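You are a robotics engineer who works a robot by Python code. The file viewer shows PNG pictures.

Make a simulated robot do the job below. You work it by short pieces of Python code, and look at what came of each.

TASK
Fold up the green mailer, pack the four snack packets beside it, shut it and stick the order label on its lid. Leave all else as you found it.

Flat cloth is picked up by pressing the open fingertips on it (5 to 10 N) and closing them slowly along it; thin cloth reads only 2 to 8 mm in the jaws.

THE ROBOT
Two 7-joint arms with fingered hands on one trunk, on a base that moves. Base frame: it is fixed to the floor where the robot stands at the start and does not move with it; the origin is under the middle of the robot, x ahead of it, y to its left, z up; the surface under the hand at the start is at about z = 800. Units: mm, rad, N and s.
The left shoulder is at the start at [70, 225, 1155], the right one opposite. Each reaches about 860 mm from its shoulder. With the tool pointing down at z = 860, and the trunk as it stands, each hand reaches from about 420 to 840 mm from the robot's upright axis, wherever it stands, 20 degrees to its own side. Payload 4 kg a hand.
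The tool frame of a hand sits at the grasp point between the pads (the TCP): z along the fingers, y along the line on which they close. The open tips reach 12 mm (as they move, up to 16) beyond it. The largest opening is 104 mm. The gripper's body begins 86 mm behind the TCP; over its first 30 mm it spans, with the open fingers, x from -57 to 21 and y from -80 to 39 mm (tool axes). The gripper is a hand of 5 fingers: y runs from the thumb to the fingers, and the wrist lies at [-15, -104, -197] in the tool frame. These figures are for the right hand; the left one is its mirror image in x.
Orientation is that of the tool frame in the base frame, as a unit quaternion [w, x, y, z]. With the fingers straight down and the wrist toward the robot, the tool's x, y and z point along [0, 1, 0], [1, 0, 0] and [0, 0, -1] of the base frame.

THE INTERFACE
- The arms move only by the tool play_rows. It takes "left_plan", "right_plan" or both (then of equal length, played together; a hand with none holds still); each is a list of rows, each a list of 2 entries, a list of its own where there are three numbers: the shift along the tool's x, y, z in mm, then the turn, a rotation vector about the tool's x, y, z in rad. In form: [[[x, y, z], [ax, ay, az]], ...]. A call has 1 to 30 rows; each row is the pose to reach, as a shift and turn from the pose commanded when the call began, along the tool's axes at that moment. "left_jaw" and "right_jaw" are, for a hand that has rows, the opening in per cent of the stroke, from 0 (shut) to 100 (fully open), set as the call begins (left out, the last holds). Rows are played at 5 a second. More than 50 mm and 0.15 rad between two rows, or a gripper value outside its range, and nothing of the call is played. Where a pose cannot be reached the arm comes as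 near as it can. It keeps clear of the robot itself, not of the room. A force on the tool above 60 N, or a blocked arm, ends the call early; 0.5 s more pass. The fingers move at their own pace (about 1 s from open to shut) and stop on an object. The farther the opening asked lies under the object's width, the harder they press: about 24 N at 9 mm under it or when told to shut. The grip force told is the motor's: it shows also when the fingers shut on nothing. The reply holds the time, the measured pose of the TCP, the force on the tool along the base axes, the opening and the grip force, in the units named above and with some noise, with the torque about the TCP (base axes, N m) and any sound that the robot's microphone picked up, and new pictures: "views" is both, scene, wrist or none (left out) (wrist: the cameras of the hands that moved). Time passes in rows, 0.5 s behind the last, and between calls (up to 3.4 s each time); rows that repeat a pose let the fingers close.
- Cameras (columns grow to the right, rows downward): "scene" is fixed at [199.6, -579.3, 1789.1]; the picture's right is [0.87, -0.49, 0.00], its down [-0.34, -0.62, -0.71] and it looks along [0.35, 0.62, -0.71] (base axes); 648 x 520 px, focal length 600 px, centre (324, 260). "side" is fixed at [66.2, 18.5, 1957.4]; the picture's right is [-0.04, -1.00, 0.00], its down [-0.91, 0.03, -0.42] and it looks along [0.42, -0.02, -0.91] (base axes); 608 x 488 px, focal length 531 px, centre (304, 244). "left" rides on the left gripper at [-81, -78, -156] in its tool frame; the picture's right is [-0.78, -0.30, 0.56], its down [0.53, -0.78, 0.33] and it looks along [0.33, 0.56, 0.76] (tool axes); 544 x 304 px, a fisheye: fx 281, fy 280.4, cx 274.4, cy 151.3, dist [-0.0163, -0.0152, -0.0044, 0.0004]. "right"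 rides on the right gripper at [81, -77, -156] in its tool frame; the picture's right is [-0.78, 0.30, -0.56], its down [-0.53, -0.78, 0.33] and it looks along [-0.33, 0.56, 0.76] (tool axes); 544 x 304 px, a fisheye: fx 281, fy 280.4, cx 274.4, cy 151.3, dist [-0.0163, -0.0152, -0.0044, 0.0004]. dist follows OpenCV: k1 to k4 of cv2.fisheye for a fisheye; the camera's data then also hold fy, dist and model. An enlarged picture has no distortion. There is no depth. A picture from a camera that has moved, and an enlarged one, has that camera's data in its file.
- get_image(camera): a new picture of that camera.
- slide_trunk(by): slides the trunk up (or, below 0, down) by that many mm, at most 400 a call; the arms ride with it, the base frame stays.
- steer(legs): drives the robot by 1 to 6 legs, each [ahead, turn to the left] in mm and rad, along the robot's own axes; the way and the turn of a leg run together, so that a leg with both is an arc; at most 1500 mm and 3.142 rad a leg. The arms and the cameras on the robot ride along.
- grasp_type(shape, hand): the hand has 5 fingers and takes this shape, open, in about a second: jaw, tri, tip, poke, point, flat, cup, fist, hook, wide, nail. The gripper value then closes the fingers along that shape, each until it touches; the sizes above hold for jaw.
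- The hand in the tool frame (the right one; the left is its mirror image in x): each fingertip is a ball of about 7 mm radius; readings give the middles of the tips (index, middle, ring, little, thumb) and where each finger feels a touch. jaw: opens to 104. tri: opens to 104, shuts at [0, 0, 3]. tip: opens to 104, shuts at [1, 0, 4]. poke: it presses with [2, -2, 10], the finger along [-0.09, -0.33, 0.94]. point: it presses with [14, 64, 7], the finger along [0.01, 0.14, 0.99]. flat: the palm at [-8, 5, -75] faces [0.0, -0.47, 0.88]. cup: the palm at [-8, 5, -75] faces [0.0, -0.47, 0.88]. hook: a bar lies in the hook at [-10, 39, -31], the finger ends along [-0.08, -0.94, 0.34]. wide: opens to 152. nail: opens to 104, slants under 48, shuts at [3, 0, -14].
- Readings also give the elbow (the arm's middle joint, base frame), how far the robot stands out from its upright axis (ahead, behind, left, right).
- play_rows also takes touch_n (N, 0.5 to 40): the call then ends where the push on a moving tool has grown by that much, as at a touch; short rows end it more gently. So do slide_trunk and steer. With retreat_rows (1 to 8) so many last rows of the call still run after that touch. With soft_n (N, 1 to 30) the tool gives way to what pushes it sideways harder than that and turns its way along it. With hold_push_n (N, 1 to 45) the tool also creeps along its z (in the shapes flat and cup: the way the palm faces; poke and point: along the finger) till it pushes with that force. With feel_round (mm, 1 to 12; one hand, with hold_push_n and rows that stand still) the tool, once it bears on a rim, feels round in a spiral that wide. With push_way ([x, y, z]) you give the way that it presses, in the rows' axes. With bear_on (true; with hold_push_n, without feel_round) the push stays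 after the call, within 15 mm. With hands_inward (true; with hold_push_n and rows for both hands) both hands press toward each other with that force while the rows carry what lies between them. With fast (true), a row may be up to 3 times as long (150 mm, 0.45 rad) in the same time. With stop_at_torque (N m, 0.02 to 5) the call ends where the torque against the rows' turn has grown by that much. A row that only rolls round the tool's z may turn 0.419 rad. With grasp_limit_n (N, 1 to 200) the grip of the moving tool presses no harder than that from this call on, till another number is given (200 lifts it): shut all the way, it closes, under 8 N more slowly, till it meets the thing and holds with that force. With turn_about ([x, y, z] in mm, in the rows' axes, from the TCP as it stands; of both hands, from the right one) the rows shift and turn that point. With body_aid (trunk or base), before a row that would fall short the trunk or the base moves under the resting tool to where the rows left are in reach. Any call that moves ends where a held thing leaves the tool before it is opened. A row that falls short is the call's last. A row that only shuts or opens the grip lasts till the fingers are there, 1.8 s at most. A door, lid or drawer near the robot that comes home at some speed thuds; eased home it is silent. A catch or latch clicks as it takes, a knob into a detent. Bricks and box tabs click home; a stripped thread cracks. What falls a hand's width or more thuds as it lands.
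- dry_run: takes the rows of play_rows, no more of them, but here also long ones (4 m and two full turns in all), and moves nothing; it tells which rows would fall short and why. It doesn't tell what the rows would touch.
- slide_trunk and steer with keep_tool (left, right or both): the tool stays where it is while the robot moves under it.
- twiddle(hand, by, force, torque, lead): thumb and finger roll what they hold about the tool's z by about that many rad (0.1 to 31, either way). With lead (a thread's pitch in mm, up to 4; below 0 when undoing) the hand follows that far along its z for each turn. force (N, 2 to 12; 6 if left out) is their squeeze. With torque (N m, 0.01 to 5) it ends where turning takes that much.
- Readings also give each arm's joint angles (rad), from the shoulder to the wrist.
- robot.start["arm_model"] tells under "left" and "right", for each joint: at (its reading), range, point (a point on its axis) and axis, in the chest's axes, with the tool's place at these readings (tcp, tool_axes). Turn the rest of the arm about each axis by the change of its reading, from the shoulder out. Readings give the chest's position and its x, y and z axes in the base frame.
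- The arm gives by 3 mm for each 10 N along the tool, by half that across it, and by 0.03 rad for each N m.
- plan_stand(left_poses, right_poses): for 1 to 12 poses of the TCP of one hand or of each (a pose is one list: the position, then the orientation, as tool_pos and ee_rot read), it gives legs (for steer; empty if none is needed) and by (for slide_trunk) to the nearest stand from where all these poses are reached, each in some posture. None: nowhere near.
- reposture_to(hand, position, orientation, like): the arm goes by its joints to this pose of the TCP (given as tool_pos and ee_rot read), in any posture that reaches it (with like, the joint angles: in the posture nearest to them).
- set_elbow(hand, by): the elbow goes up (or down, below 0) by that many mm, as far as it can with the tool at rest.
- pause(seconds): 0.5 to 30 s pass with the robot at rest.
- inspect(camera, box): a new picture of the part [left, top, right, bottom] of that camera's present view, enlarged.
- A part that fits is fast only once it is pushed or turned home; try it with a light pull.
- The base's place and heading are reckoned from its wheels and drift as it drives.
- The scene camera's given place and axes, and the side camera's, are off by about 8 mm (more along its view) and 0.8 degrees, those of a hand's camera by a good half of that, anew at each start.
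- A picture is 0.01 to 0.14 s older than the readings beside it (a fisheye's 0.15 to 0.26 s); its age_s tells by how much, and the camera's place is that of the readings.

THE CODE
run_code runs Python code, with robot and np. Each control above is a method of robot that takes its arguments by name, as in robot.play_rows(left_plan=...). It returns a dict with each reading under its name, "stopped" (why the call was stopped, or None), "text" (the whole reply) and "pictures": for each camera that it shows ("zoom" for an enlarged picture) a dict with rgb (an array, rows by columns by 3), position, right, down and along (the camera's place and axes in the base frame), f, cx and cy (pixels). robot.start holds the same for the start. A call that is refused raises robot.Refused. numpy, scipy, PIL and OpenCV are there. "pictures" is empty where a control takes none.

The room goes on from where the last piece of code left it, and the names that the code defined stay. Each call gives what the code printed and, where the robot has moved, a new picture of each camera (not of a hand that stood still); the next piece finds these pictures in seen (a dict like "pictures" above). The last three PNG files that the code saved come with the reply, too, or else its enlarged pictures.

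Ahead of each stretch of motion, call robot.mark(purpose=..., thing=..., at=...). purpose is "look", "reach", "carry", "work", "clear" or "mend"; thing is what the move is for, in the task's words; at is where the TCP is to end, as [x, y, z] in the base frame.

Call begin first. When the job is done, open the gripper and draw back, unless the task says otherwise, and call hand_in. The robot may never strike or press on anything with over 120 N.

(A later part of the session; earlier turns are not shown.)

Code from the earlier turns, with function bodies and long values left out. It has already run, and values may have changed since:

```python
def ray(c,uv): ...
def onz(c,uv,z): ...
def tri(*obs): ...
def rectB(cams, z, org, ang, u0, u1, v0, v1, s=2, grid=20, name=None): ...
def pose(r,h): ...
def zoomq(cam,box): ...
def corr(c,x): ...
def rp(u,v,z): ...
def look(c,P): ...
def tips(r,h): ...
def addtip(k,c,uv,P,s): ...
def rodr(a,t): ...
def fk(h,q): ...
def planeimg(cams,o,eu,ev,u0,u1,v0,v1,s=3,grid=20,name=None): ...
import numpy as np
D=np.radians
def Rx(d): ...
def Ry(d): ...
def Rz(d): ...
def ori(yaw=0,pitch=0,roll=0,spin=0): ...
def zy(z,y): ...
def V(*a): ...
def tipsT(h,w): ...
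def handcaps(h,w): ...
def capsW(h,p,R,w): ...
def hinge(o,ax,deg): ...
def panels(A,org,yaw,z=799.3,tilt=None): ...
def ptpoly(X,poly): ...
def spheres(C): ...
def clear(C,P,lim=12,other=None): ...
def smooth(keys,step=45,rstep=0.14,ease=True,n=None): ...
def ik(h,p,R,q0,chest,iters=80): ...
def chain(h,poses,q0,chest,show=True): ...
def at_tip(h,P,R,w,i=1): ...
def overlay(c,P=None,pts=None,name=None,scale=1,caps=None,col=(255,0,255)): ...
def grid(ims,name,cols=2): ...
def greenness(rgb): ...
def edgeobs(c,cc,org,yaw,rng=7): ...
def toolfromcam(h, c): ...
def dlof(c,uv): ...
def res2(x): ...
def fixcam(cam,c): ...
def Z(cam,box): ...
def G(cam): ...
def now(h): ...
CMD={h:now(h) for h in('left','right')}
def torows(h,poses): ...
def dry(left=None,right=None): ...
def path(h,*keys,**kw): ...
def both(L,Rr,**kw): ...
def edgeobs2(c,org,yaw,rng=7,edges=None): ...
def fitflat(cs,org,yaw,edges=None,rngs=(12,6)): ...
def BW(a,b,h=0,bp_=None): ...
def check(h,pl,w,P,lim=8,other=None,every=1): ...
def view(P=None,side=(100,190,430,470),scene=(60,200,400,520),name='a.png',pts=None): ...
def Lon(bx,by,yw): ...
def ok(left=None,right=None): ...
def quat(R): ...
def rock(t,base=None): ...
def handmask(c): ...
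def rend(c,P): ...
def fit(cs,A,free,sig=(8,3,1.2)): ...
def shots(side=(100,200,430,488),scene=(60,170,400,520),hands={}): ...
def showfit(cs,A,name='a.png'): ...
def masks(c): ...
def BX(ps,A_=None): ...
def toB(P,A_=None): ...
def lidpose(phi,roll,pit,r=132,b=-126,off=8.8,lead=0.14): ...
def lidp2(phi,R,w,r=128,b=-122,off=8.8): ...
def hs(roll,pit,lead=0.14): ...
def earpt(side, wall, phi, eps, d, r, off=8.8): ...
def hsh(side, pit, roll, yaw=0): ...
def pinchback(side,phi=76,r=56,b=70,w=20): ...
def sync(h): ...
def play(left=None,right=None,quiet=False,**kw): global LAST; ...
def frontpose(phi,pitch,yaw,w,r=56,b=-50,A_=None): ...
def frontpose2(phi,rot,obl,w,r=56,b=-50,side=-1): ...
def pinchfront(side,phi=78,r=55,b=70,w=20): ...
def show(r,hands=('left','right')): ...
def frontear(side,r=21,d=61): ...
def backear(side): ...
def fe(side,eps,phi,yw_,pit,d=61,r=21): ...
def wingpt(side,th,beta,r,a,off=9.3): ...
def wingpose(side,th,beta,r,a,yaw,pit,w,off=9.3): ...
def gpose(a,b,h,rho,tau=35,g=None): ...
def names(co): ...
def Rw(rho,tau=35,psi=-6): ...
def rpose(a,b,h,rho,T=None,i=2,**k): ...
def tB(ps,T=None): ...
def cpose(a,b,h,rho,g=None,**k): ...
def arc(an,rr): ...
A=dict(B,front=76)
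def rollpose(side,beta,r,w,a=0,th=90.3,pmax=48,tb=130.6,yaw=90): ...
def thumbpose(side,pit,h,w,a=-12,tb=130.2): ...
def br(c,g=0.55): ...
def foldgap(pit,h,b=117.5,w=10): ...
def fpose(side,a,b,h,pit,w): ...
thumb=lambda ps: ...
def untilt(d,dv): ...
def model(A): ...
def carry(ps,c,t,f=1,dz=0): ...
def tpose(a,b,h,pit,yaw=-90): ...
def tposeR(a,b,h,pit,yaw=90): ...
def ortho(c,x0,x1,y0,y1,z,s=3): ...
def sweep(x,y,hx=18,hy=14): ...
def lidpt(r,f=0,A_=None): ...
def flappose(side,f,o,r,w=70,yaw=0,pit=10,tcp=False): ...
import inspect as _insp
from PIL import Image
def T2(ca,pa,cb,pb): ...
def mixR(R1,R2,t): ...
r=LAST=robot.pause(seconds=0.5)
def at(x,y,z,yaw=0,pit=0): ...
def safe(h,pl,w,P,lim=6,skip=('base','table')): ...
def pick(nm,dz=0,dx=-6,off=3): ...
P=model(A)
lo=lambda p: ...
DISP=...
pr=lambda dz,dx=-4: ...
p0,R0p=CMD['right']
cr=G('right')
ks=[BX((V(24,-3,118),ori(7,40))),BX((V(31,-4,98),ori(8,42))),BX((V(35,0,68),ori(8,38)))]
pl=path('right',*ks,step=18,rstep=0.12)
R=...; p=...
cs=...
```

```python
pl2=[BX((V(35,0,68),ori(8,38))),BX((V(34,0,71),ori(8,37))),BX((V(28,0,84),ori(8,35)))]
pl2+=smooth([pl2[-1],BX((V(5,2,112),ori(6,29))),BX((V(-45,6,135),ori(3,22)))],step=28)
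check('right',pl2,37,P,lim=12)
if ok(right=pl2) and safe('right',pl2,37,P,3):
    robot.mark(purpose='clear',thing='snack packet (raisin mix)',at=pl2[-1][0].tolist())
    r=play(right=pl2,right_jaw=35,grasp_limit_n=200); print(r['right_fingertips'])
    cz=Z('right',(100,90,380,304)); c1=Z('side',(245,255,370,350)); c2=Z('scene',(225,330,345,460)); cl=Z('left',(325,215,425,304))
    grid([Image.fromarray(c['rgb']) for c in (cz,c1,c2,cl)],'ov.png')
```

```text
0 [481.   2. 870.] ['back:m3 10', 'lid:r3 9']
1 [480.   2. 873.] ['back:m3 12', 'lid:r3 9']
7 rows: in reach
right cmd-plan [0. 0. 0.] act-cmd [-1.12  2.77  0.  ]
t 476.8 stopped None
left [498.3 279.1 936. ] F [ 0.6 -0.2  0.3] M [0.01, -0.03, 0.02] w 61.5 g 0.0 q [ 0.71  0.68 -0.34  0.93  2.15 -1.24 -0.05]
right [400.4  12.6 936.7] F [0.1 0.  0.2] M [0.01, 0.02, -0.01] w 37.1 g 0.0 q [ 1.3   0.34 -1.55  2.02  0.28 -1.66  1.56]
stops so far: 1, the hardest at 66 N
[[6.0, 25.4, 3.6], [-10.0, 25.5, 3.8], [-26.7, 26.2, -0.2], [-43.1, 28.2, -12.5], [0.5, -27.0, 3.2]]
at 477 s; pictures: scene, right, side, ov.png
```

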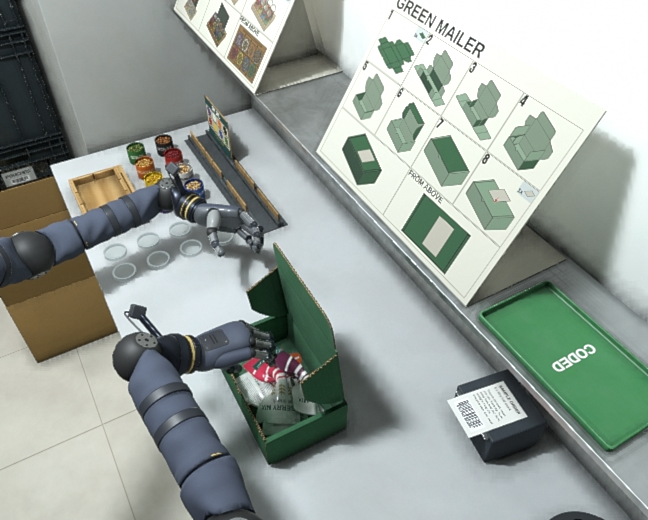

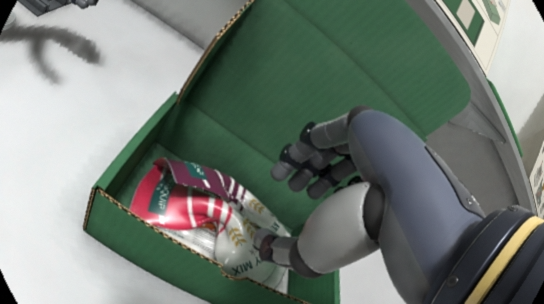

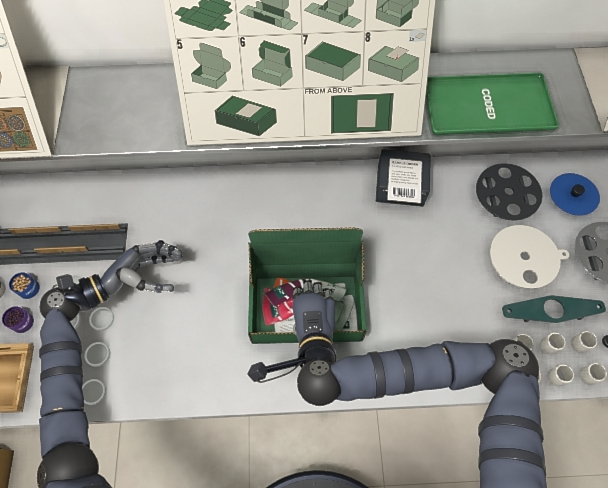

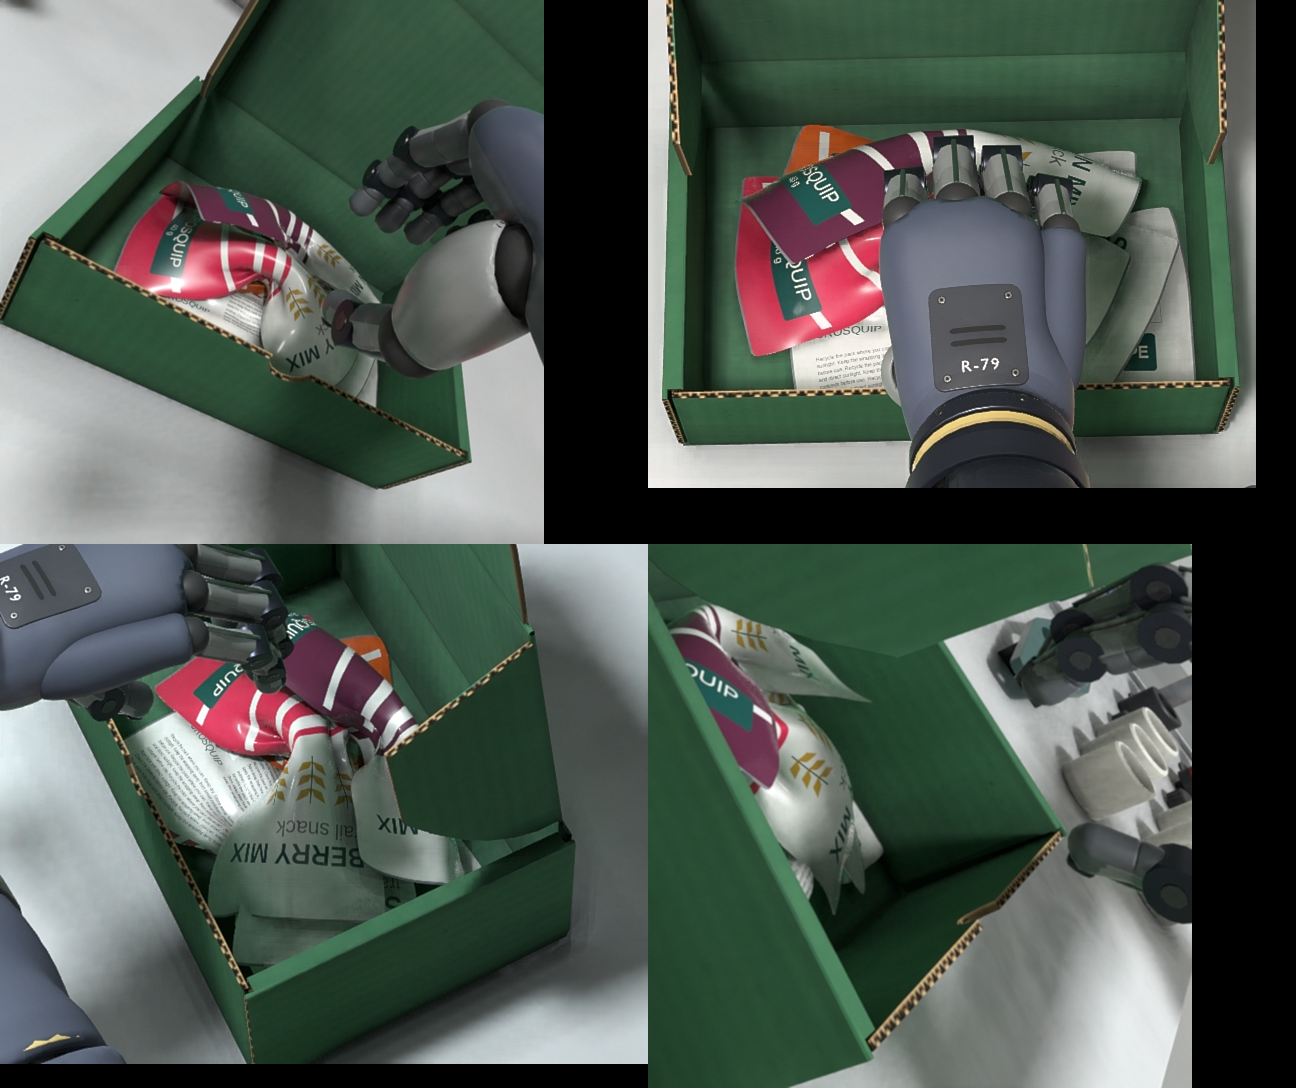

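```python
for nm,obs in [('4 L near corner',[(cz,(201,216)),(c1,(147,264)),(cl,(120,246))]),('4 R near corner',[(c1,(467,237)),(c2,(368,324)),(cl,(224,158))]),
   ('4 L far corner',[(cz,(160,190)),(c1,(94,200))]),('4 logo',[(cz,(238,200)),(c1,(170,195))]),('4 waist',[(c1,(285,140)),(c2,(380,172))]),
   ('3 wheat',[(cz,(297,303)),(cl,(163,227))]),('3 near-right',[(c2,(222,373)),(cl,(186,368))]),('2 near-right',[(c2,(232,415)),(cl,(214,348))]),
   ('3 near-left',[(c1,(104,355)),(c2,(156,142))]),('1 CROSQUIP P',[(c1,(238,328)),(c2,(218,220))])]:
    x,e=tri(*obs); print(nm,toB(x).round(0),e.round(1))
for px in [(130,225),(165,285),(180,298),(215,310)]: print(px,toB(onz(c2,px,810)).round(0))
print(toB(onz(c1,(146,390),808)).round(0),toB(onz(c1,(143,345),808)).round(0),toB(onz(c1,(546,380),808)).round(0))
```

```text
4 L near corner [-15.  70.  62.] [2.  1.5 1.2]
4 R near corner [ -1. -74.  53.] [0.4 0.4 0.2]
4 L far corner [33. 97. 12.] [1.3 1.3]
4 logo [17. 57. 60.] [1.3 1.3]
4 waist [47.  6. 37.] [4.3 4.3]
3 wheat [-15. -10.  42.] [0.9 0.9]
3 near-right [-62. -41.   6.] [2.2 2.2]
2 near-right [-64. -64.  10.] [0.4 0.4]
3 near-left [-39.  91.   5.] [0.6 0.6]
1 CROSQUIP P [-31.  29.  15.] [0.2 0.2]
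(130, 225) [-68.  50.   8.]
(165, 285) [-66.  12.   8.]
(180, 298) [-62.   3.   8.]
(215, 310) [-50. -11.   8.]
[-57.  71.   6.] [-36.  73.   6.] [ -54. -110.    6.]
at 477 s; pictures: none, as the robot has not moved
```

```python
cs=shots(side=(230,205,390,365),scene=(195,230,365,475))
cr=G('right')
A2=fit(cs,A,['x','y','yaw','lid','back'],sig=(3,1.2))
grid([overlay(c,model(A2)) for c in cs]+[overlay(cr,model(A2))],'ov.png')
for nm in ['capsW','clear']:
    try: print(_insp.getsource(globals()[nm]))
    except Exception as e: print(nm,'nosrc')
C=capsW('right',np.zeros(3),np.eye(3),0)
for c_ in C: print(c_)
```

```text
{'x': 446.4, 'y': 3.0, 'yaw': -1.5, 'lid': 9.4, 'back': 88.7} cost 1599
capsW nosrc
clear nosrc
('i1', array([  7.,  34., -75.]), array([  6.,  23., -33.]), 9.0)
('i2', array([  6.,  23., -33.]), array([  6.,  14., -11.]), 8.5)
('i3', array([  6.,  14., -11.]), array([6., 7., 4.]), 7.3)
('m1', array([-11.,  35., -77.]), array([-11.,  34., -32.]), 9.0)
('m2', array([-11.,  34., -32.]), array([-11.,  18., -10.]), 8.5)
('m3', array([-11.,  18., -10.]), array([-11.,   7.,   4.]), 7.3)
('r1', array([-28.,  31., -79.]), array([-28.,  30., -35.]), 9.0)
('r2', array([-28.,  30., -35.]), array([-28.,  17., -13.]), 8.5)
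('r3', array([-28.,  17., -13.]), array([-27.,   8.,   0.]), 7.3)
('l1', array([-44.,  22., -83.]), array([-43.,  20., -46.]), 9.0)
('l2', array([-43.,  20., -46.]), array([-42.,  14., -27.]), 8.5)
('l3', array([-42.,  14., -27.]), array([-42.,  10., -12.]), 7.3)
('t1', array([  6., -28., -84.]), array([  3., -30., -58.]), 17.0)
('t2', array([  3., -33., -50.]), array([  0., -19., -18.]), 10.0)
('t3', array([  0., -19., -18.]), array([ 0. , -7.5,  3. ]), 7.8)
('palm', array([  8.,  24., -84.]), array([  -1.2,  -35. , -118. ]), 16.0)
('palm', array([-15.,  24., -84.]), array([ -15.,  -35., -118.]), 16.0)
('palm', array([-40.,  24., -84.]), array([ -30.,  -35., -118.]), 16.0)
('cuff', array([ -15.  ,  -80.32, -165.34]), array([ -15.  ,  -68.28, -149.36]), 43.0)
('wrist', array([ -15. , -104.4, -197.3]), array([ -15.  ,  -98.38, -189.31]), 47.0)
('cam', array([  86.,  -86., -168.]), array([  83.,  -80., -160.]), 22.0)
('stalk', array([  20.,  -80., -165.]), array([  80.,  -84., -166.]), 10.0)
at 477 s; pictures: ov.png
```

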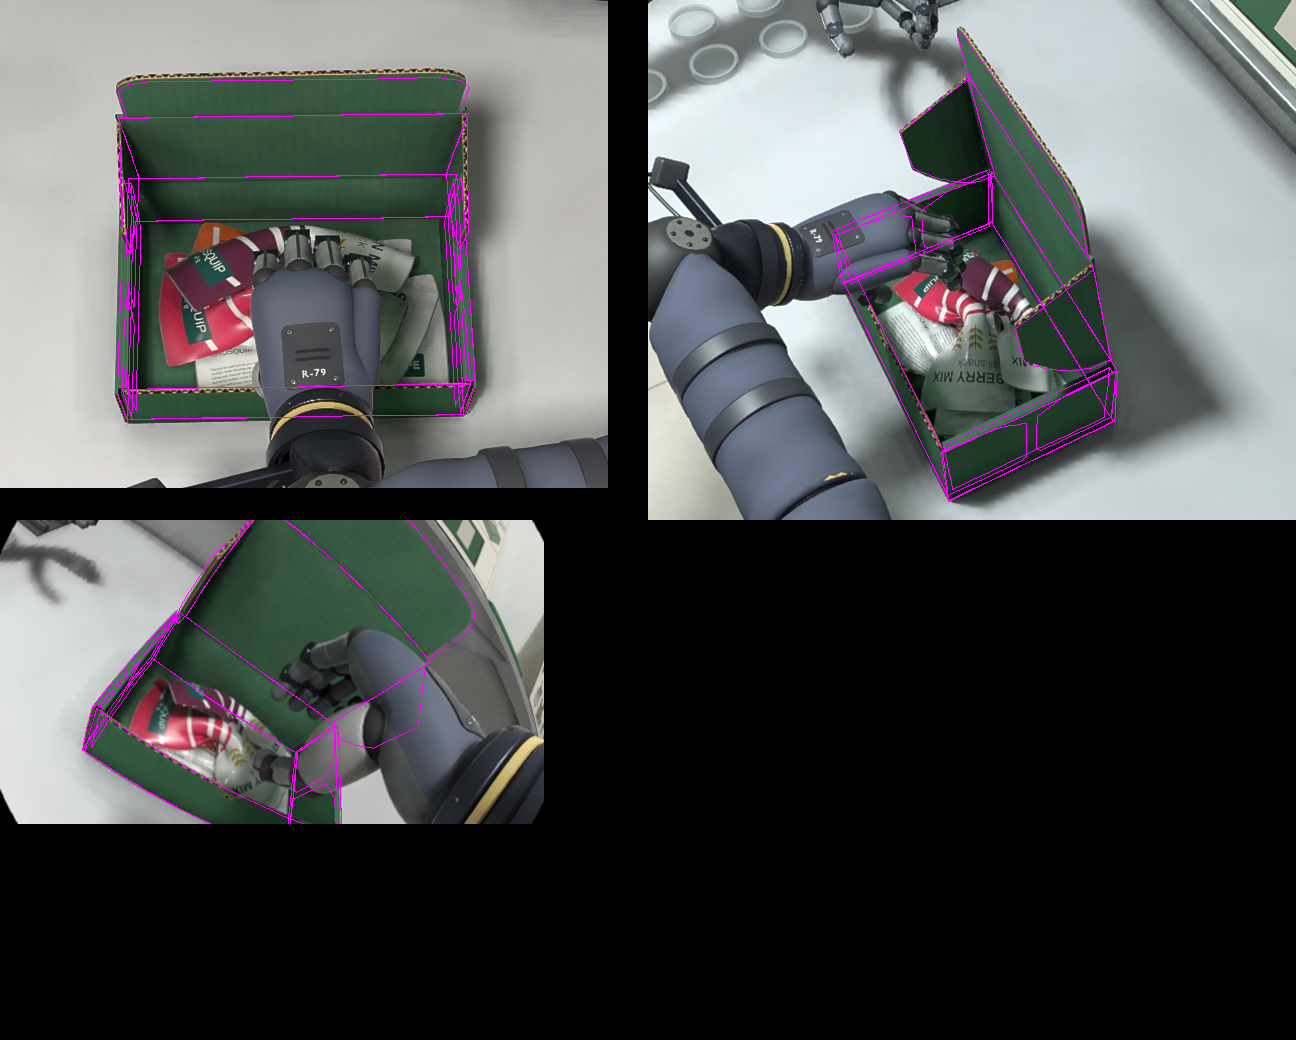

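```python
A.update(A2); P=model(A)
U=lambda deg: V(np.cos(D(deg)),0,np.sin(D(deg)))
def hing(A_=None):
    a=A_ or A; return V(76.5,0,0)+78*U(a['back'])
def crease(lam,A_=None): return hing(A_)+149*U(lam)
TB=4
def pinchpose(lam,phi,psi,s=55,b=TB):
    R=ori(0,psi); return BX((crease(lam)+s*U(lam+phi)+V(0,b,0)-R@V(0,0,3.5),R))
def pushpose(lam,phi,psi,s,w,b=TB,A_=None):
    R=ori(0,psi); t=tipsT('right',w)[1].copy(); t[0]=0
    return BX((crease(lam,A_)+s*U(lam+phi)+6.5*U(lam+phi-90)+V(0,b,0)-R@t,R))
def lidpress(lam,r,b,w=61,yaw=-88,pit=15,off=6.5,A_=None):
    R=ori(yaw,pit); return BX((hing(A_)+r*U(lam)+off*U(lam-90)+V(0,b,0)-R@tipsT('left',w)[4],R))
def mdl(lam,phi):
    a=dict(A); a.update(lid=lam-A['back'],tuck=phi); return model(a)
lam0=A['back']+A['lid']; print(lam0, crease(lam0), crease(lam0)+72*U(lam0))
k0=pinchpose(lam0,0,36)
kA=[BX((V(-32,5,215),ori(1,26))),BX((V(-4,4,290),ori(0,32))),BX((V(30,4,304),ori(0,35))),k0]
plA=path('right',*kA,step=32)
print('A',len(plA)); check('right',plA,37,P,lim=12)
B=[(lam0+1,6,43),(lam0+2,15,50),(lam0+3,27,57),(lam0+4,40,63),(lam0+5,55,68),(lam0+7,70,72)]
plB=[pinchpose(*x) for x in B]
for x,p in zip(B,plB): print('B',x,toB(p[0]).round(0),clear(capsW('right',*p,0),{k:v for k,v in mdl(x[0],x[1]).items() if k!='tuck'},15))
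Cc=[(lam0+8,72,72,54),(110,80,71,53),(118,86,68,51),(126,90,65,50),(134,92,61,48),(142,98,56,46),(148,105,52,45),(151.5,108,50,44),(155,106,48,44),(159,102,47,44)]
plC=[pushpose(*x,30) for x in Cc]
for x,p in zip(Cc,plC):
    m=mdl(x[0],x[1]); print('C',x,'tcp',toB(p[0]).round(0),'mid',toB(p[0]+p[1]@tipsT('right',30)[1]).round(0),'tip',(crease(x[0])+72*U(x[0]+x[1])).round(0),clear(capsW('right',*p,30),m,12))
ch=V(*LAST['chest position']); qR=np.array(LAST['right_joint angles']); qL=np.array(LAST['left_joint angles'])
_=chain('right',[(str(i),p) for i,p in enumerate(plA[::3]+plB+plC)],qR,ch)
```

```text
98.1383614897001 [ 57.18   0.   225.48] [ 46.99   0.   296.75]
A 8
5 [ 461.    7. 1102.] ['tuck:m3 9']
6 [ 482.    6. 1103.] ['tuck:m3 12']
7 [ 494.    6. 1084.] ['tuck:l3 11']
B (np.float64(99.1383614897001), 6, 43) [ 38.   4. 281.] []
B (np.float64(100.1383614897001), 15, 50) [ 26.   4. 277.] []
B (np.float64(101.1383614897001), 27, 57) [ 13.   4. 269.] []
B (np.float64(102.1383614897001), 40, 63) [  0.   4. 259.] []
B (np.float64(103.1383614897001), 55, 68) [-10.   4. 245.] []
B (np.float64(105.1383614897001), 70, 72) [-19.   4. 228.] []
C (np.float64(106.1383614897001), 72, 72, 54) tcp [-28.   4. 210.] mid [-17.  -7. 229.] tip [-35.   0. 223.] ['tuck:m3 -2']
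C (110, 80, 71, 53) tcp [-37.   4. 196.] mid [-26.  -7. 215.] tip [-44.   0. 205.] ['tuck:m3 -2']
C (118, 86, 68, 51) tcp [-53.   4. 176.] mid [-41.  -7. 195.] tip [-57.   0. 180.] ['tuck:m3 -2']
C (126, 90, 65, 50) tcp [-67.   4. 156.] mid [-54.  -7. 174.] tip [-68.   0. 156.] ['tuck:m3 -2']
C (134, 92, 61, 48) tcp [-77.   4. 138.] mid [-63.  -7. 155.] tip [-75.   0. 133.] ['tuck:m3 -2']
C (142, 98, 56, 46) tcp [-83.   4. 117.] mid [-68.  -7. 133.] tip [-75.   0. 107.] ['tuck:m3 -2']
C (148, 105, 52, 45) tcp [-84.   4. 101.] mid [-67.  -7. 116.] tip [-69.   0.  88.] ['front:t3 12', 'tuck:m3 -2']
C (151.5, 108, 50, 44) tcp [-84.   4.  93.] mid [-67.  -7. 107.] tip [-66.   0.  78.] ['tuck:m3 -2']
C (155, 106, 48, 44) tcp [-88.   4.  85.] mid [-70.  -7.  99.] tip [-68.   0.  70.] ['tuck:m3 -2']
C (159, 102, 47, 44) tcp [-92.   4.  76.] mid [-74.  -7.  89.] tip [-72.   0.  60.] ['front:m3 3', 'tuck:m3 -2']
0          err    0 0.00 margin j6 0.34 q [ 1.38  0.34 -1.57  2.02  0.33 -1.67  1.6 ] elb [ 246. -318. 1094.] wr [ 231.   -8. 1097.]
1          err    0 0.00 margin j6 0.38 q [ 1.75  0.32 -1.68  2.01  0.57 -1.63  1.73] elb [ 249. -312. 1209.] wr [ 237.   -4. 1174.]
2          err    0 0.00 margin j6 0.44 q [ 1.68  0.32 -1.54  1.85  0.43 -1.57  1.54] elb [ 252. -313. 1192.] wr [ 283.   -4. 1204.]
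3          err    0 0.00 margin j6 0.39 q [ 1.26  0.27 -1.24  1.9  -0.05 -1.62  1.25] elb [ 243. -298. 1062.] wr [ 273.   -4. 1155.]
4          err    0 0.00 margin j2 0.47 q [ 0.8   0.07 -0.88  1.95 -0.52 -1.44  0.85] elb [ 179. -236.  934.] wr [ 254.   -3. 1125.]
5          err    0 0.00 margin j2 0.48 q [ 0.68  0.08 -0.89  1.99 -0.71 -1.32  0.88] elb [ 151. -237.  906.] wr [ 236.   -3. 1091.]
6          err    0 0.00 margin j2 0.50 q [ 0.59  0.1  -0.93  2.   -0.88 -1.23  0.97] elb [ 128. -245.  888.] wr [ 223.   -2. 1057.]
7          err    0 0.00 margin j4 0.53 q [ 0.52  0.13 -0.96  1.99 -1.04 -1.15  1.07] elb [ 107. -253.  875.] wr [ 214.   -2. 1024.]
8          err    0 0.00 margin j2 0.55 q [ 0.46  0.15 -0.99  1.96 -1.2  -1.1   1.2 ] elb [  89. -260.  865.] wr [208.  -2. 991.]
9          err    0 0.00 margin j2 0.56 q [ 0.41  0.16 -1.    1.95 -1.26 -1.09  1.24] elb [  75. -262.  858.] wr [199.  -2. 973.]
10         err    0 0.00 margin j4 0.56 q [ 0.37  0.16 -1.01  1.96 -1.29 -1.09  1.25] elb [  62. -263.  853.] wr [189.  -1. 963.]
11         err    0 0.00 margin j4 0.53 q [ 0.3   0.15 -1.01  1.98 -1.29 -1.1   1.23] elb [  43. -262.  845.] wr [171.  -1. 955.]
12         err    0 0.00 margin j4 0.52 q [ 0.25  0.15 -1.01  2.   -1.29 -1.1   1.21] elb [  25. -261.  839.] wr [157.  -1. 947.]
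13         err    0 0.00 margin j4 0.50 q [ 0.2   0.14 -1.01  2.02 -1.25 -1.12  1.17] elb [  11. -259.  835.] wr [146.  -0. 944.]
14         err    0 0.00 margin j4 0.49 q [ 0.17  0.14 -1.    2.02 -1.18 -1.14  1.13] elb [   2. -256.  833.] wr [141.  -0. 943.]
15         err    0 0.00 margin j4 0.50 q [ 0.17  0.13 -0.99  2.02 -1.12 -1.15  1.1 ] elb [  -0. -254.  832.] wr [142.  -0. 942.]
16         err    0 0.00 margin j4 0.50 q [ 0.16  0.13 -0.98  2.01 -1.08 -1.16  1.08] elb [  -1. -253.  832.] wr [144.  -0. 941.]
17         err    0 0.00 margin j4 0.50 q [ 0.15  0.12 -0.98  2.02 -1.06 -1.17  1.06] elb [  -4. -251.  831.] wr [142.  -0. 941.]
18         err    0 0.00 margin j4 0.50 q [ 0.14  0.12 -0.98  2.01 -1.06 -1.17  1.07] elb [ -10. -252.  830.] wr [139.  -0. 935.]
at 477 s; pictures: none, as the robot has not moved
```

```python
sync('left')
Lw=BX((V(120,85,140),ori(-88,18)))
L0=CMD['left']; Rl0=Rz(-A['yaw'])@L0[1]; print(toB(L0[0]))
kLw=[BX((V(85,225,150),mixR(Rl0,ori(-88,18),0.35))),BX((V(118,150,150),mixR(Rl0,ori(-88,18),0.75))),Lw]
plLw=path('left',*kLw,step=35,rstep=0.135)
print(len(plLw)); check('left',plLw,61,P,lim=20)
offs=[48,36,20,10,6.5,6.5,6.5,6.5,6.5,6.5]
plLC=[lidpress(x[0],66,bb,off=o,pit=16) for x,o,bb in zip(Cc,offs,[105,85,65,50,42,40,40,40,40,40])]
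for x,p,pr_ in zip(Cc,plLC,plC):
    m=mdl(x[0],x[1]); print(round(x[0]),toB(p[0]).round(0),clear(capsW('left',*p,61),m,12),clear(capsW('left',*p,61),{},30,capsW('right',*pr_,30)))
for pr_ in [k0]+plB[:3]: print(clear(capsW('left',*Lw,61),{},40,capsW('right',*pr_,10)))
_=chain('left',[(str(i),p) for i,p in enumerate(plLw[::2]+plLC[::2])],qL,ch)
ok(left=plLw,right=plA)
```

```text
[ 40.89 275.76 136.8 ]
16
106 [107.  69. 167.] [] []
110 [ 91.  49. 165.] [] []
118 [ 66.  29. 158.] ['lid:t3 11'] []
126 [ 49.  14. 150.] ['lid:t3 1'] []
134 [ 38.   6. 143.] ['lid:t3 -2'] []
142 [ 32.   4. 136.] ['lid:t3 -3'] []
148 [ 27.   4. 131.] ['lid:t3 -3'] []
152 [ 25.   4. 128.] ['lid:t3 -3'] []
155 [ 22.   4. 124.] ['lid:t3 -3'] []
159 [ 20.   4. 120.] ['lid:t3 -3'] []
[]
[]
[]
[]
0          err    0 0.00 margin j6 0.58 q [ 0.72  0.5   0.01  0.89  1.78 -1.43 -0.05] elb [141. 381. 952.] wr [433. 484. 963.]
1          err    0 0.00 margin j6 0.52 q [ 0.85  0.48 -0.06  0.73  1.77 -1.49 -0.24] elb [168. 373. 977.] wr [462. 475. 976.]
2          err    0 0.00 margin j6 0.45 q [ 1.04  0.43 -0.14  0.49  1.72 -1.56 -0.51] elb [ 204.  356. 1019.] wr [497. 457. 995.]
3          err    6 0.02 margin j4 0.00 q [ 1.33  0.33 -0.13  0.03  1.52 -1.62 -0.94] elb [ 244.  325. 1100.] wr [ 527.  426. 1022.]
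4          err   19 0.02 margin j4 0.00 q [ 1.38  0.26 -0.23  0.03  1.49 -1.62 -1.15] elb [ 252.  302. 1114.] wr [ 545.  384. 1048.]
5          err   20 0.02 margin j4 0.00 q [ 1.42  0.19 -0.33  0.03  1.48 -1.61 -1.34] elb [ 259.  278. 1126.] wr [ 559.  339. 1072.]
6          err   15 0.02 margin j4 0.00 q [ 1.45  0.12 -0.43  0.03  1.49 -1.58 -1.49] elb [ 263.  255. 1133.] wr [ 567.  297. 1087.]
7          err   11 0.01 margin j4 0.00 q [ 1.46  0.07 -0.51  0.03  1.5  -1.55 -1.6 ] elb [ 264.  235. 1137.] wr [ 571.  261. 1095.]
8          err    0 0.00 margin j4 0.36 q [ 1.39  0.13 -0.73  0.4   1.66 -1.52 -1.39] elb [ 260.  253. 1110.] wr [ 569.  225. 1130.]
9          err    0 0.00 margin j6 0.62 q [ 1.23  0.27 -0.86  0.89  1.74 -1.38 -1.12] elb [ 243.  296. 1061.] wr [ 527.  186. 1121.]
10         err    0 0.00 margin j6 0.70 q [ 1.16  0.31 -0.88  1.08  1.72 -1.31 -1.02] elb [ 232.  308. 1039.] wr [ 499.  163. 1105.]
11         err    0 0.00 margin j6 0.72 q [ 1.12  0.33 -0.89  1.15  1.71 -1.28 -0.99] elb [ 225.  315. 1028.] wr [ 487.  162. 1094.]
12         err    0 0.00 margin j6 0.73 q [ 1.1   0.34 -0.89  1.17  1.7  -1.27 -0.99] elb [ 222.  318. 1023.] wr [ 483.  162. 1087.]
16 rows: left hand would fall short: row 7, 8, 9, 10, 11, 12, 13, 14, 15, 16 (row 7: joint 4 at its end (1 is at the shoulder); short by 15.0 mm and 0.14 rad; no clear posture reaches the last pose from here; it does with the base 100.0 mm ahead and 0.0 to the left; it does with the tool turned by [0.367, -0.349, 0.122] rad about the base axes; with body_aid the robot looks for a place from which the rows are in reach)
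left
at 477 s; pictures: scene, side
```

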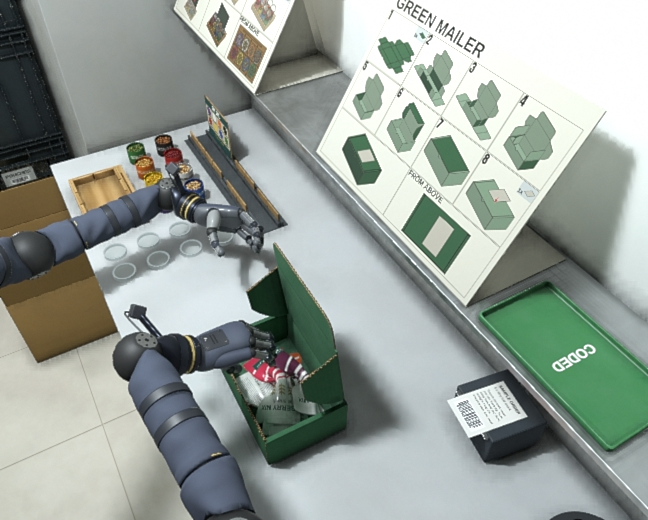

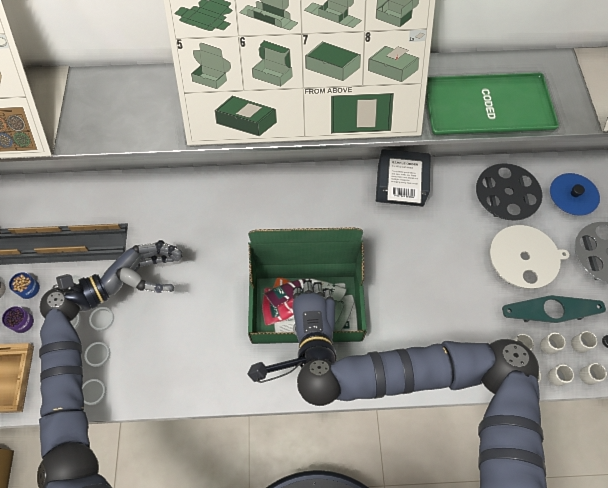

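```python
Lw=BX((V(72,190,160),ori(-88,16)))
kLw=[BX((V(55,240,150),mixR(Rl0,ori(-88,16),0.5))),Lw]
plLw=path('left',*kLw,step=35,rstep=0.135)
print(len(plLw)); check('left',plLw,61,P,lim=20)
plLC=[BX((V(80,165,161),ori(-88,16))),BX((V(84,125,162),ori(-88,16))),BX((V(72,82,158),ori(-88,16)))]+[lidpress(x[0],66,bb,off=o,pit=16) for x,o,bb in zip(Cc[3:],[13,8,7.5,7.5,7.5,7.5,7.5],[80,55,45,42,42,42,42])]
for x,p,pr_ in zip(Cc,plLC,plC):
    m=mdl(x[0],x[1]); print(round(x[0]),toB(p[0]).round(0),clear(capsW('left',*p,61),m,14),clear(capsW('left',*p,61),{},30,capsW('right',*pr_,30)))
_=chain('left',[(str(i),p) for i,p in enumerate(plLw[::3]+plLC[::2])],qL,ch)
plA=path('right',*kA,n=len(plLw))
check('right',plA,37,P,lim=12)
ok(left=plLw,right=plA); ok(left=plLw+plLC); ok(right=plA+plB)
```

```text
17
106 [ 80. 165. 161.] [] []
110 [ 84. 125. 162.] [] []
118 [ 72.  82. 158.] [] []
126 [ 51.  44. 152.] ['lid:t3 4'] []
134 [ 39.  19. 144.] ['lid:t3 -1'] []
142 [ 32.   9. 137.] ['lid:t3 -2'] []
148 [ 28.   6. 132.] ['lid:t3 -2'] []
152 [ 25.   6. 129.] ['lid:t3 -2'] []
155 [ 23.   6. 125.] ['lid:t3 -2'] []
159 [ 21.   6. 121.] ['lid:t3 -2'] []
0          err    0 0.00 margin j6 0.58 q [ 0.7   0.51  0.01  0.91  1.79 -1.43 -0.04] elb [136. 384. 949.] wr [428. 488. 962.]
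1          err    0 0.00 margin j6 0.49 q [ 0.84  0.51 -0.1   0.76  1.81 -1.51 -0.3 ] elb [162. 383. 977.] wr [456. 483. 980.]
2          err    0 0.00 margin j6 0.39 q [ 1.02  0.49 -0.28  0.58  1.82 -1.61 -0.65] elb [ 195.  374. 1019.] wr [ 491.  465. 1012.]
3          err    0 0.00 margin j6 0.34 q [ 1.18  0.45 -0.48  0.48  1.81 -1.67 -1.  ] elb [ 219.  358. 1058.] wr [ 522.  431. 1055.]
4          err    0 0.00 margin j6 0.35 q [ 1.25  0.44 -0.67  0.55  1.84 -1.65 -1.23] elb [ 227.  353. 1075.] wr [ 535.  389. 1092.]
5          err    0 0.00 margin j6 0.39 q [ 1.28  0.45 -0.79  0.66  1.85 -1.61 -1.35] elb [ 229.  354. 1082.] wr [ 537.  356. 1116.]
6          err    0 0.00 margin j6 0.43 q [ 1.3   0.4  -0.82  0.66  1.82 -1.58 -1.37] elb [ 236.  337. 1086.] wr [ 544.  321. 1124.]
7          err    0 0.00 margin j6 0.55 q [ 1.24  0.33 -0.83  0.84  1.78 -1.45 -1.2 ] elb [ 239.  317. 1067.] wr [ 534.  238. 1121.]
8          err    0 0.00 margin j6 0.68 q [ 1.16  0.33 -0.87  1.08  1.73 -1.32 -1.03] elb [ 230.  315. 1040.] wr [ 500.  176. 1106.]
9          err    0 0.00 margin j6 0.72 q [ 1.12  0.33 -0.89  1.14  1.71 -1.29 -1.  ] elb [ 225.  316. 1029.] wr [ 488.  164. 1095.]
10         err    0 0.00 margin j6 0.73 q [ 1.1   0.34 -0.89  1.17  1.71 -1.28 -0.99] elb [ 222.  319. 1024.] wr [ 483.  164. 1088.]
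12 [ 464.    6. 1103.] ['tuck:m3 8']
13 [ 476.    6. 1106.] ['tuck:m3 11']
14 [ 483.    6. 1103.] ['tuck:m3 12']
15 [ 489.    6. 1095.] ['tuck:i3 12']
16 [ 494.    6. 1084.] ['tuck:l3 11']
17 rows: in reach
27 rows: in reach
23 rows: in reach
at 477 s; pictures: scene, side
```

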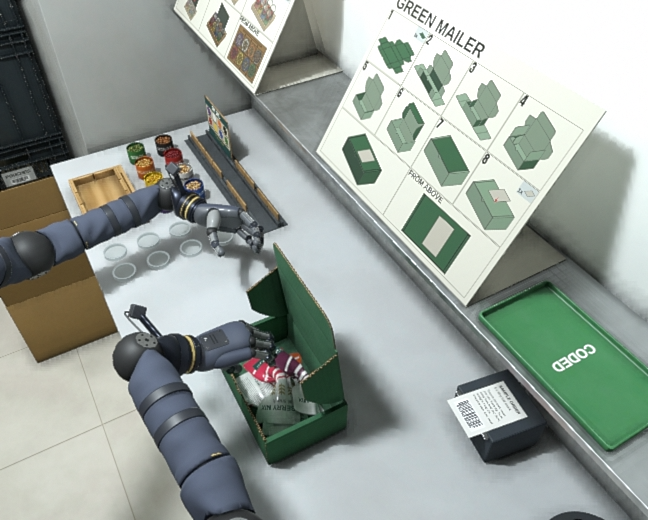

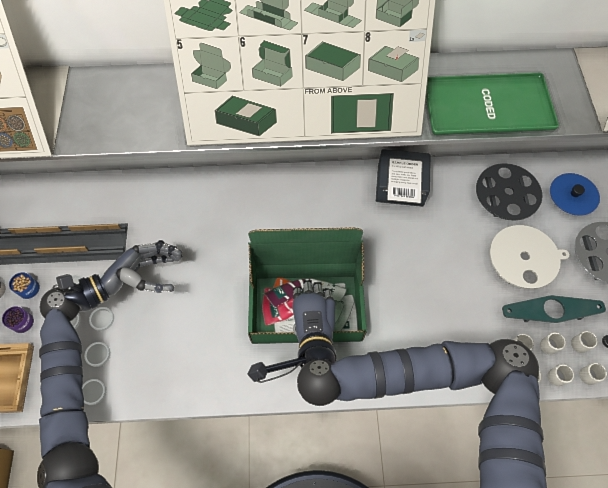

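```python
robot.mark(purpose='reach',thing='tuck flap of the green mailer',at=k0[0].tolist())
r=play(left=plLw,right=plA)
print(r['right_elbow'],r['left_elbow'],toB(tips(r,'right')).round(0))
cs=shots(side=(200,190,400,365),scene=(175,200,385,475))
```

```text
left cmd-plan [0. 0. 0.] act-cmd [ 1.46  0.23 -2.5 ]
right cmd-plan [0. 0. 0.] act-cmd [-0.31  1.04 -0.06]
t 481.2 stopped None
left [524.7 191.3 959.2] F [ 0.3  0.  -0.2] M [0.02, -0.05, 0.01] w 61.5 g 0.0 q [ 1.25  0.41 -0.65  0.66  1.68 -1.66 -1.39]
right [ 493.5    6.8 1084.4] F [-0.8  0.5 -0.7] M [-0.02, 0.0, -0.01] w 37.1 g 0.0 q [ 1.5   0.31 -1.42  1.83  0.27 -1.58  1.42]
stops so far: 1, the hardest at 66 N
[254.1, -307.4, 1138.4] [232.5, 341.3, 1073.4] [[ 70.  11. 295.]
 [ 70.  -5. 295.]
 [ 68. -22. 298.]
 [ 62. -38. 310.]
 [ 27.   5. 264.]]
at 481 s; pictures: scene, right, left, side, 1431_zoom.png, 1432_zoom.png
```

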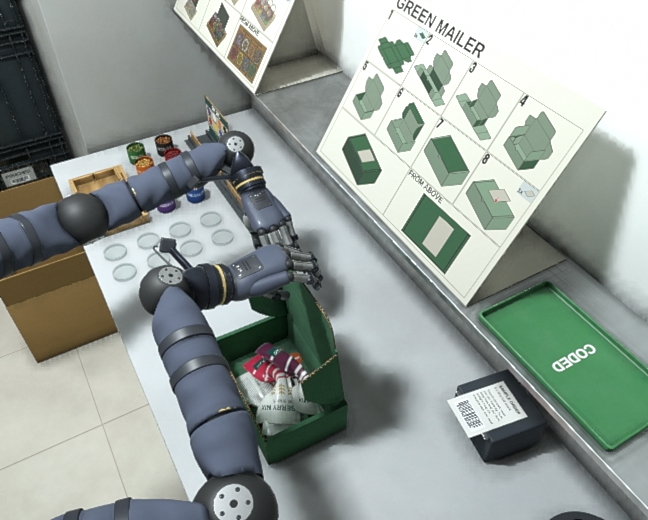

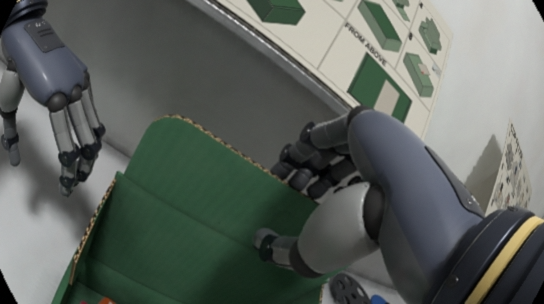

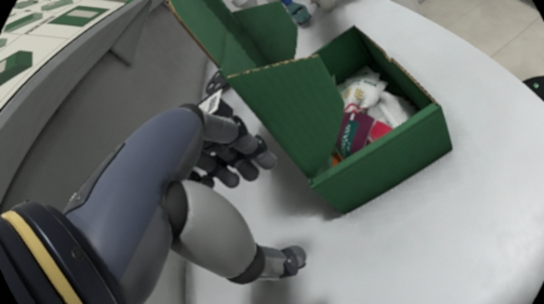

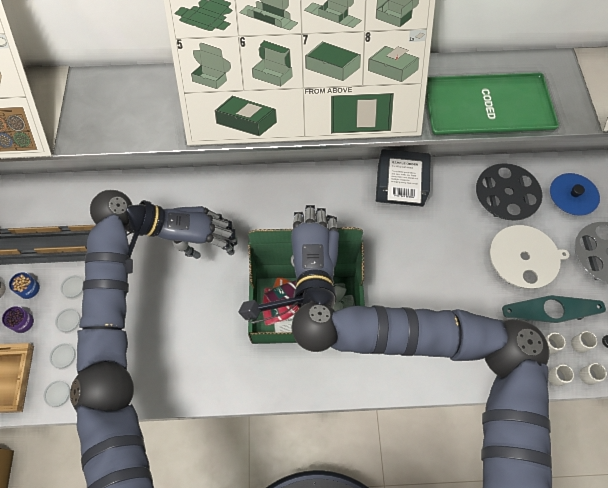

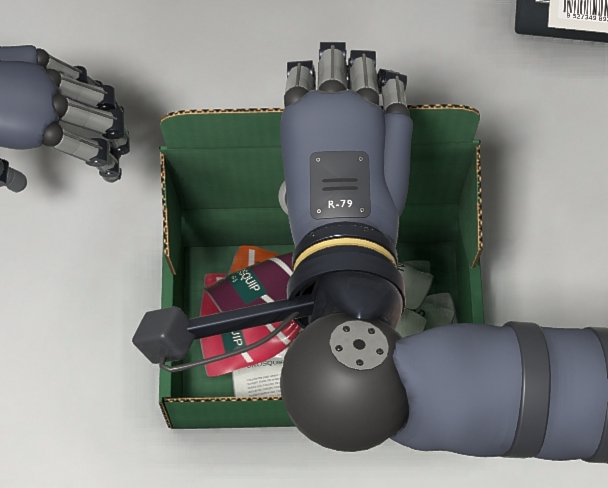

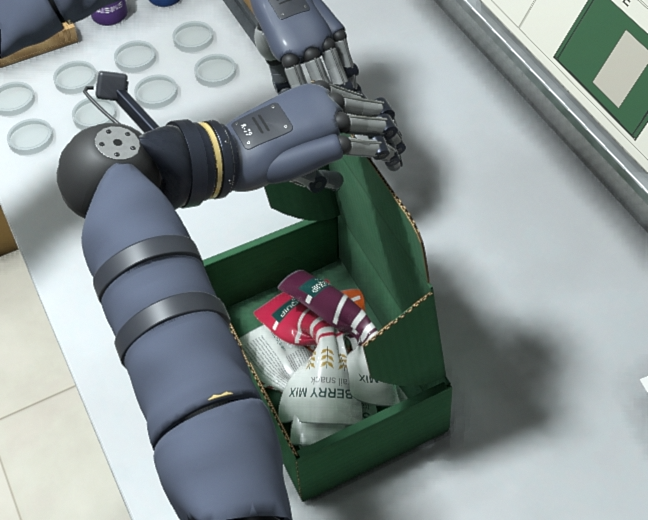

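```python
cl=Z('left',(320,30,460,170))
Image.fromarray(cl['rgb']).save('ov.png')
```

```text
at 481 s; pictures: ov.png
```

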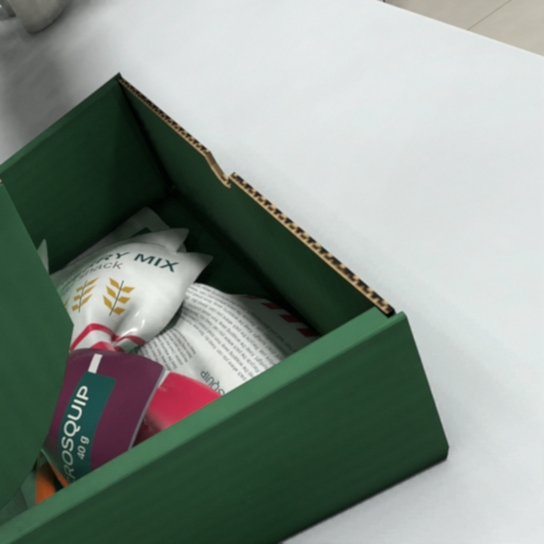

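```python
robot.mark(purpose='work',thing='tuck flap of the green mailer',at=plB[-1][0].tolist())
r=play(right=[CMD['right']],right_jaw=0,grasp_limit_n=24)
print(r['right_fingertips'],toB(tips(r,'right')).round(0))
cs=shots(side=(200,190,400,365),scene=(175,200,385,475))
```

```text
right cmd-plan [0. 0. 0.] act-cmd [0.39 0.34 1.74]
t 483.9 stopped None
left [524.8 191.1 960.5] F [-0.1  0.3 -0.6] M [0.02, 0.02, 0.04] w 61.5 g 0.0 q [ 1.24  0.41 -0.64  0.67  1.68 -1.66 -1.39]
right [ 494.2    6.1 1086.2] F [-1.  -0.7 -0.3] M [-0.03, 0.12, 0.01] w 0.1 g 23.6 q [ 1.5   0.31 -1.41  1.82  0.27 -1.58  1.41]
left_mean force: [0.04, 0.01, -0.01] | right_mean force: [0.1, -0.07, 0.17] | right_touch: [[5.8, -0.9, 2.2], [-11.4, -1.1, -0.5], [-28.1, -1.8, -0.8], -, [-0.8, -4.9, 3.6]] | stops so far: 1, the hardest at 66 N
[[6.4, 2.7, 3.5], [-12.1, 3.8, 2.3], [-28.7, 3.2, -0.1], [-42.0, 13.0, -12.1], [0.1, -9.4, 2.3]] [[ 52.  11. 283.]
 [ 52.  -8. 285.]
 [ 50. -24. 287.]
 [ 51. -38. 302.]
 [ 41.   4. 277.]]
at 484 s; pictures: scene, right, side, 1436_zoom.png, 1437_zoom.png
```

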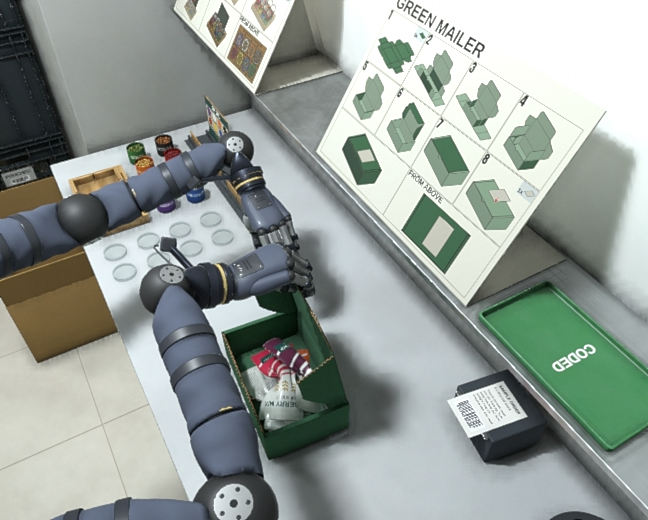

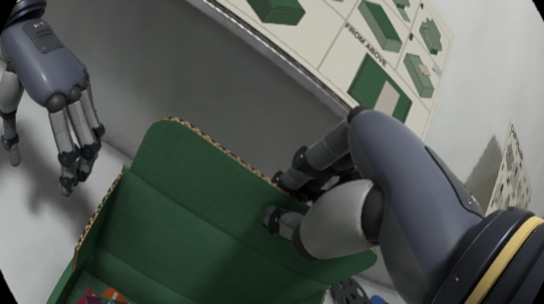

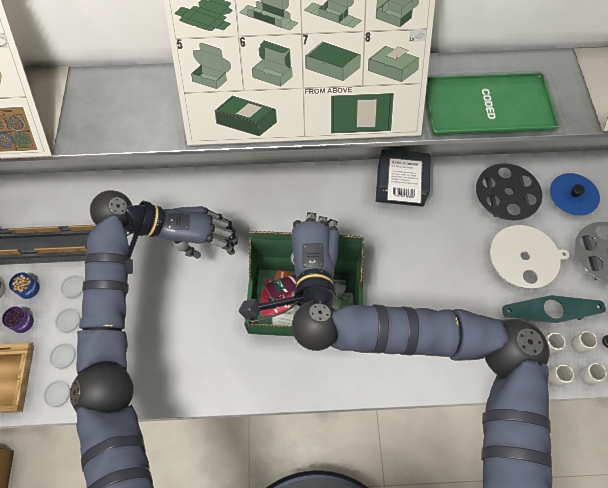

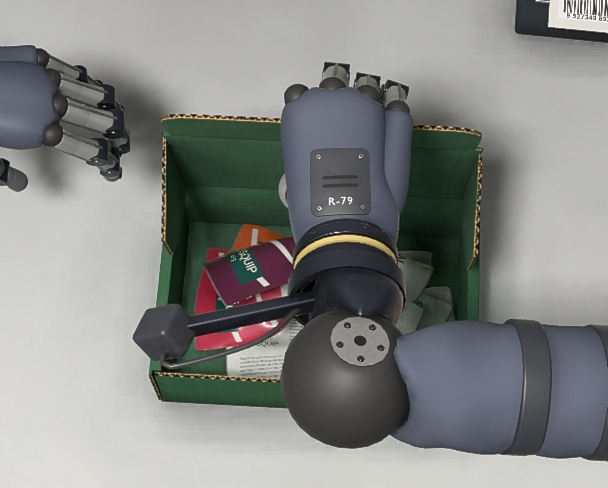

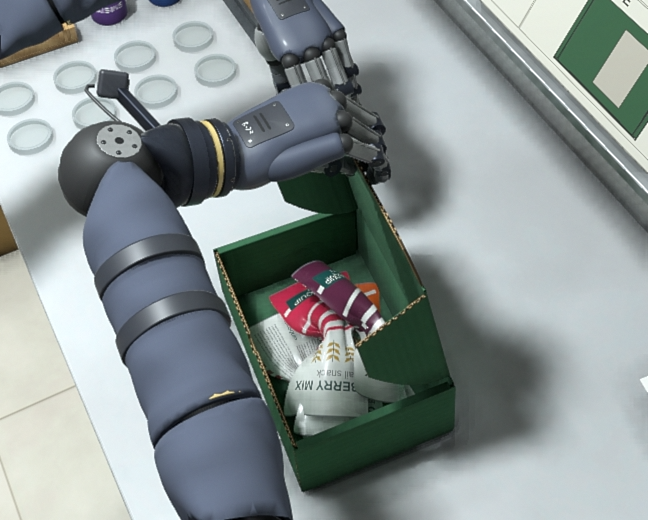

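```python
cl=Z('left',(170,0,490,240)); cr=G('right')
A2=dict(A); A2.update(x=460,yaw=-4,lid=12,tuck=5,nod=0)
A2=fit(cs+[cl],A2,['x','y','yaw','lid','back','tuck','nod','dz'])
grid([overlay(c,model(A2)) for c in cs+[cl,cr]],'ov.png')
```

```text
{'x': 460.1, 'y': 4.9, 'yaw': -5.5, 'lid': 10.6, 'back': 89.1, 'tuck': 6.2, 'nod': -1.5, 'dz': -0.3} cost 1441
at 485 s; pictures: ov.png
```

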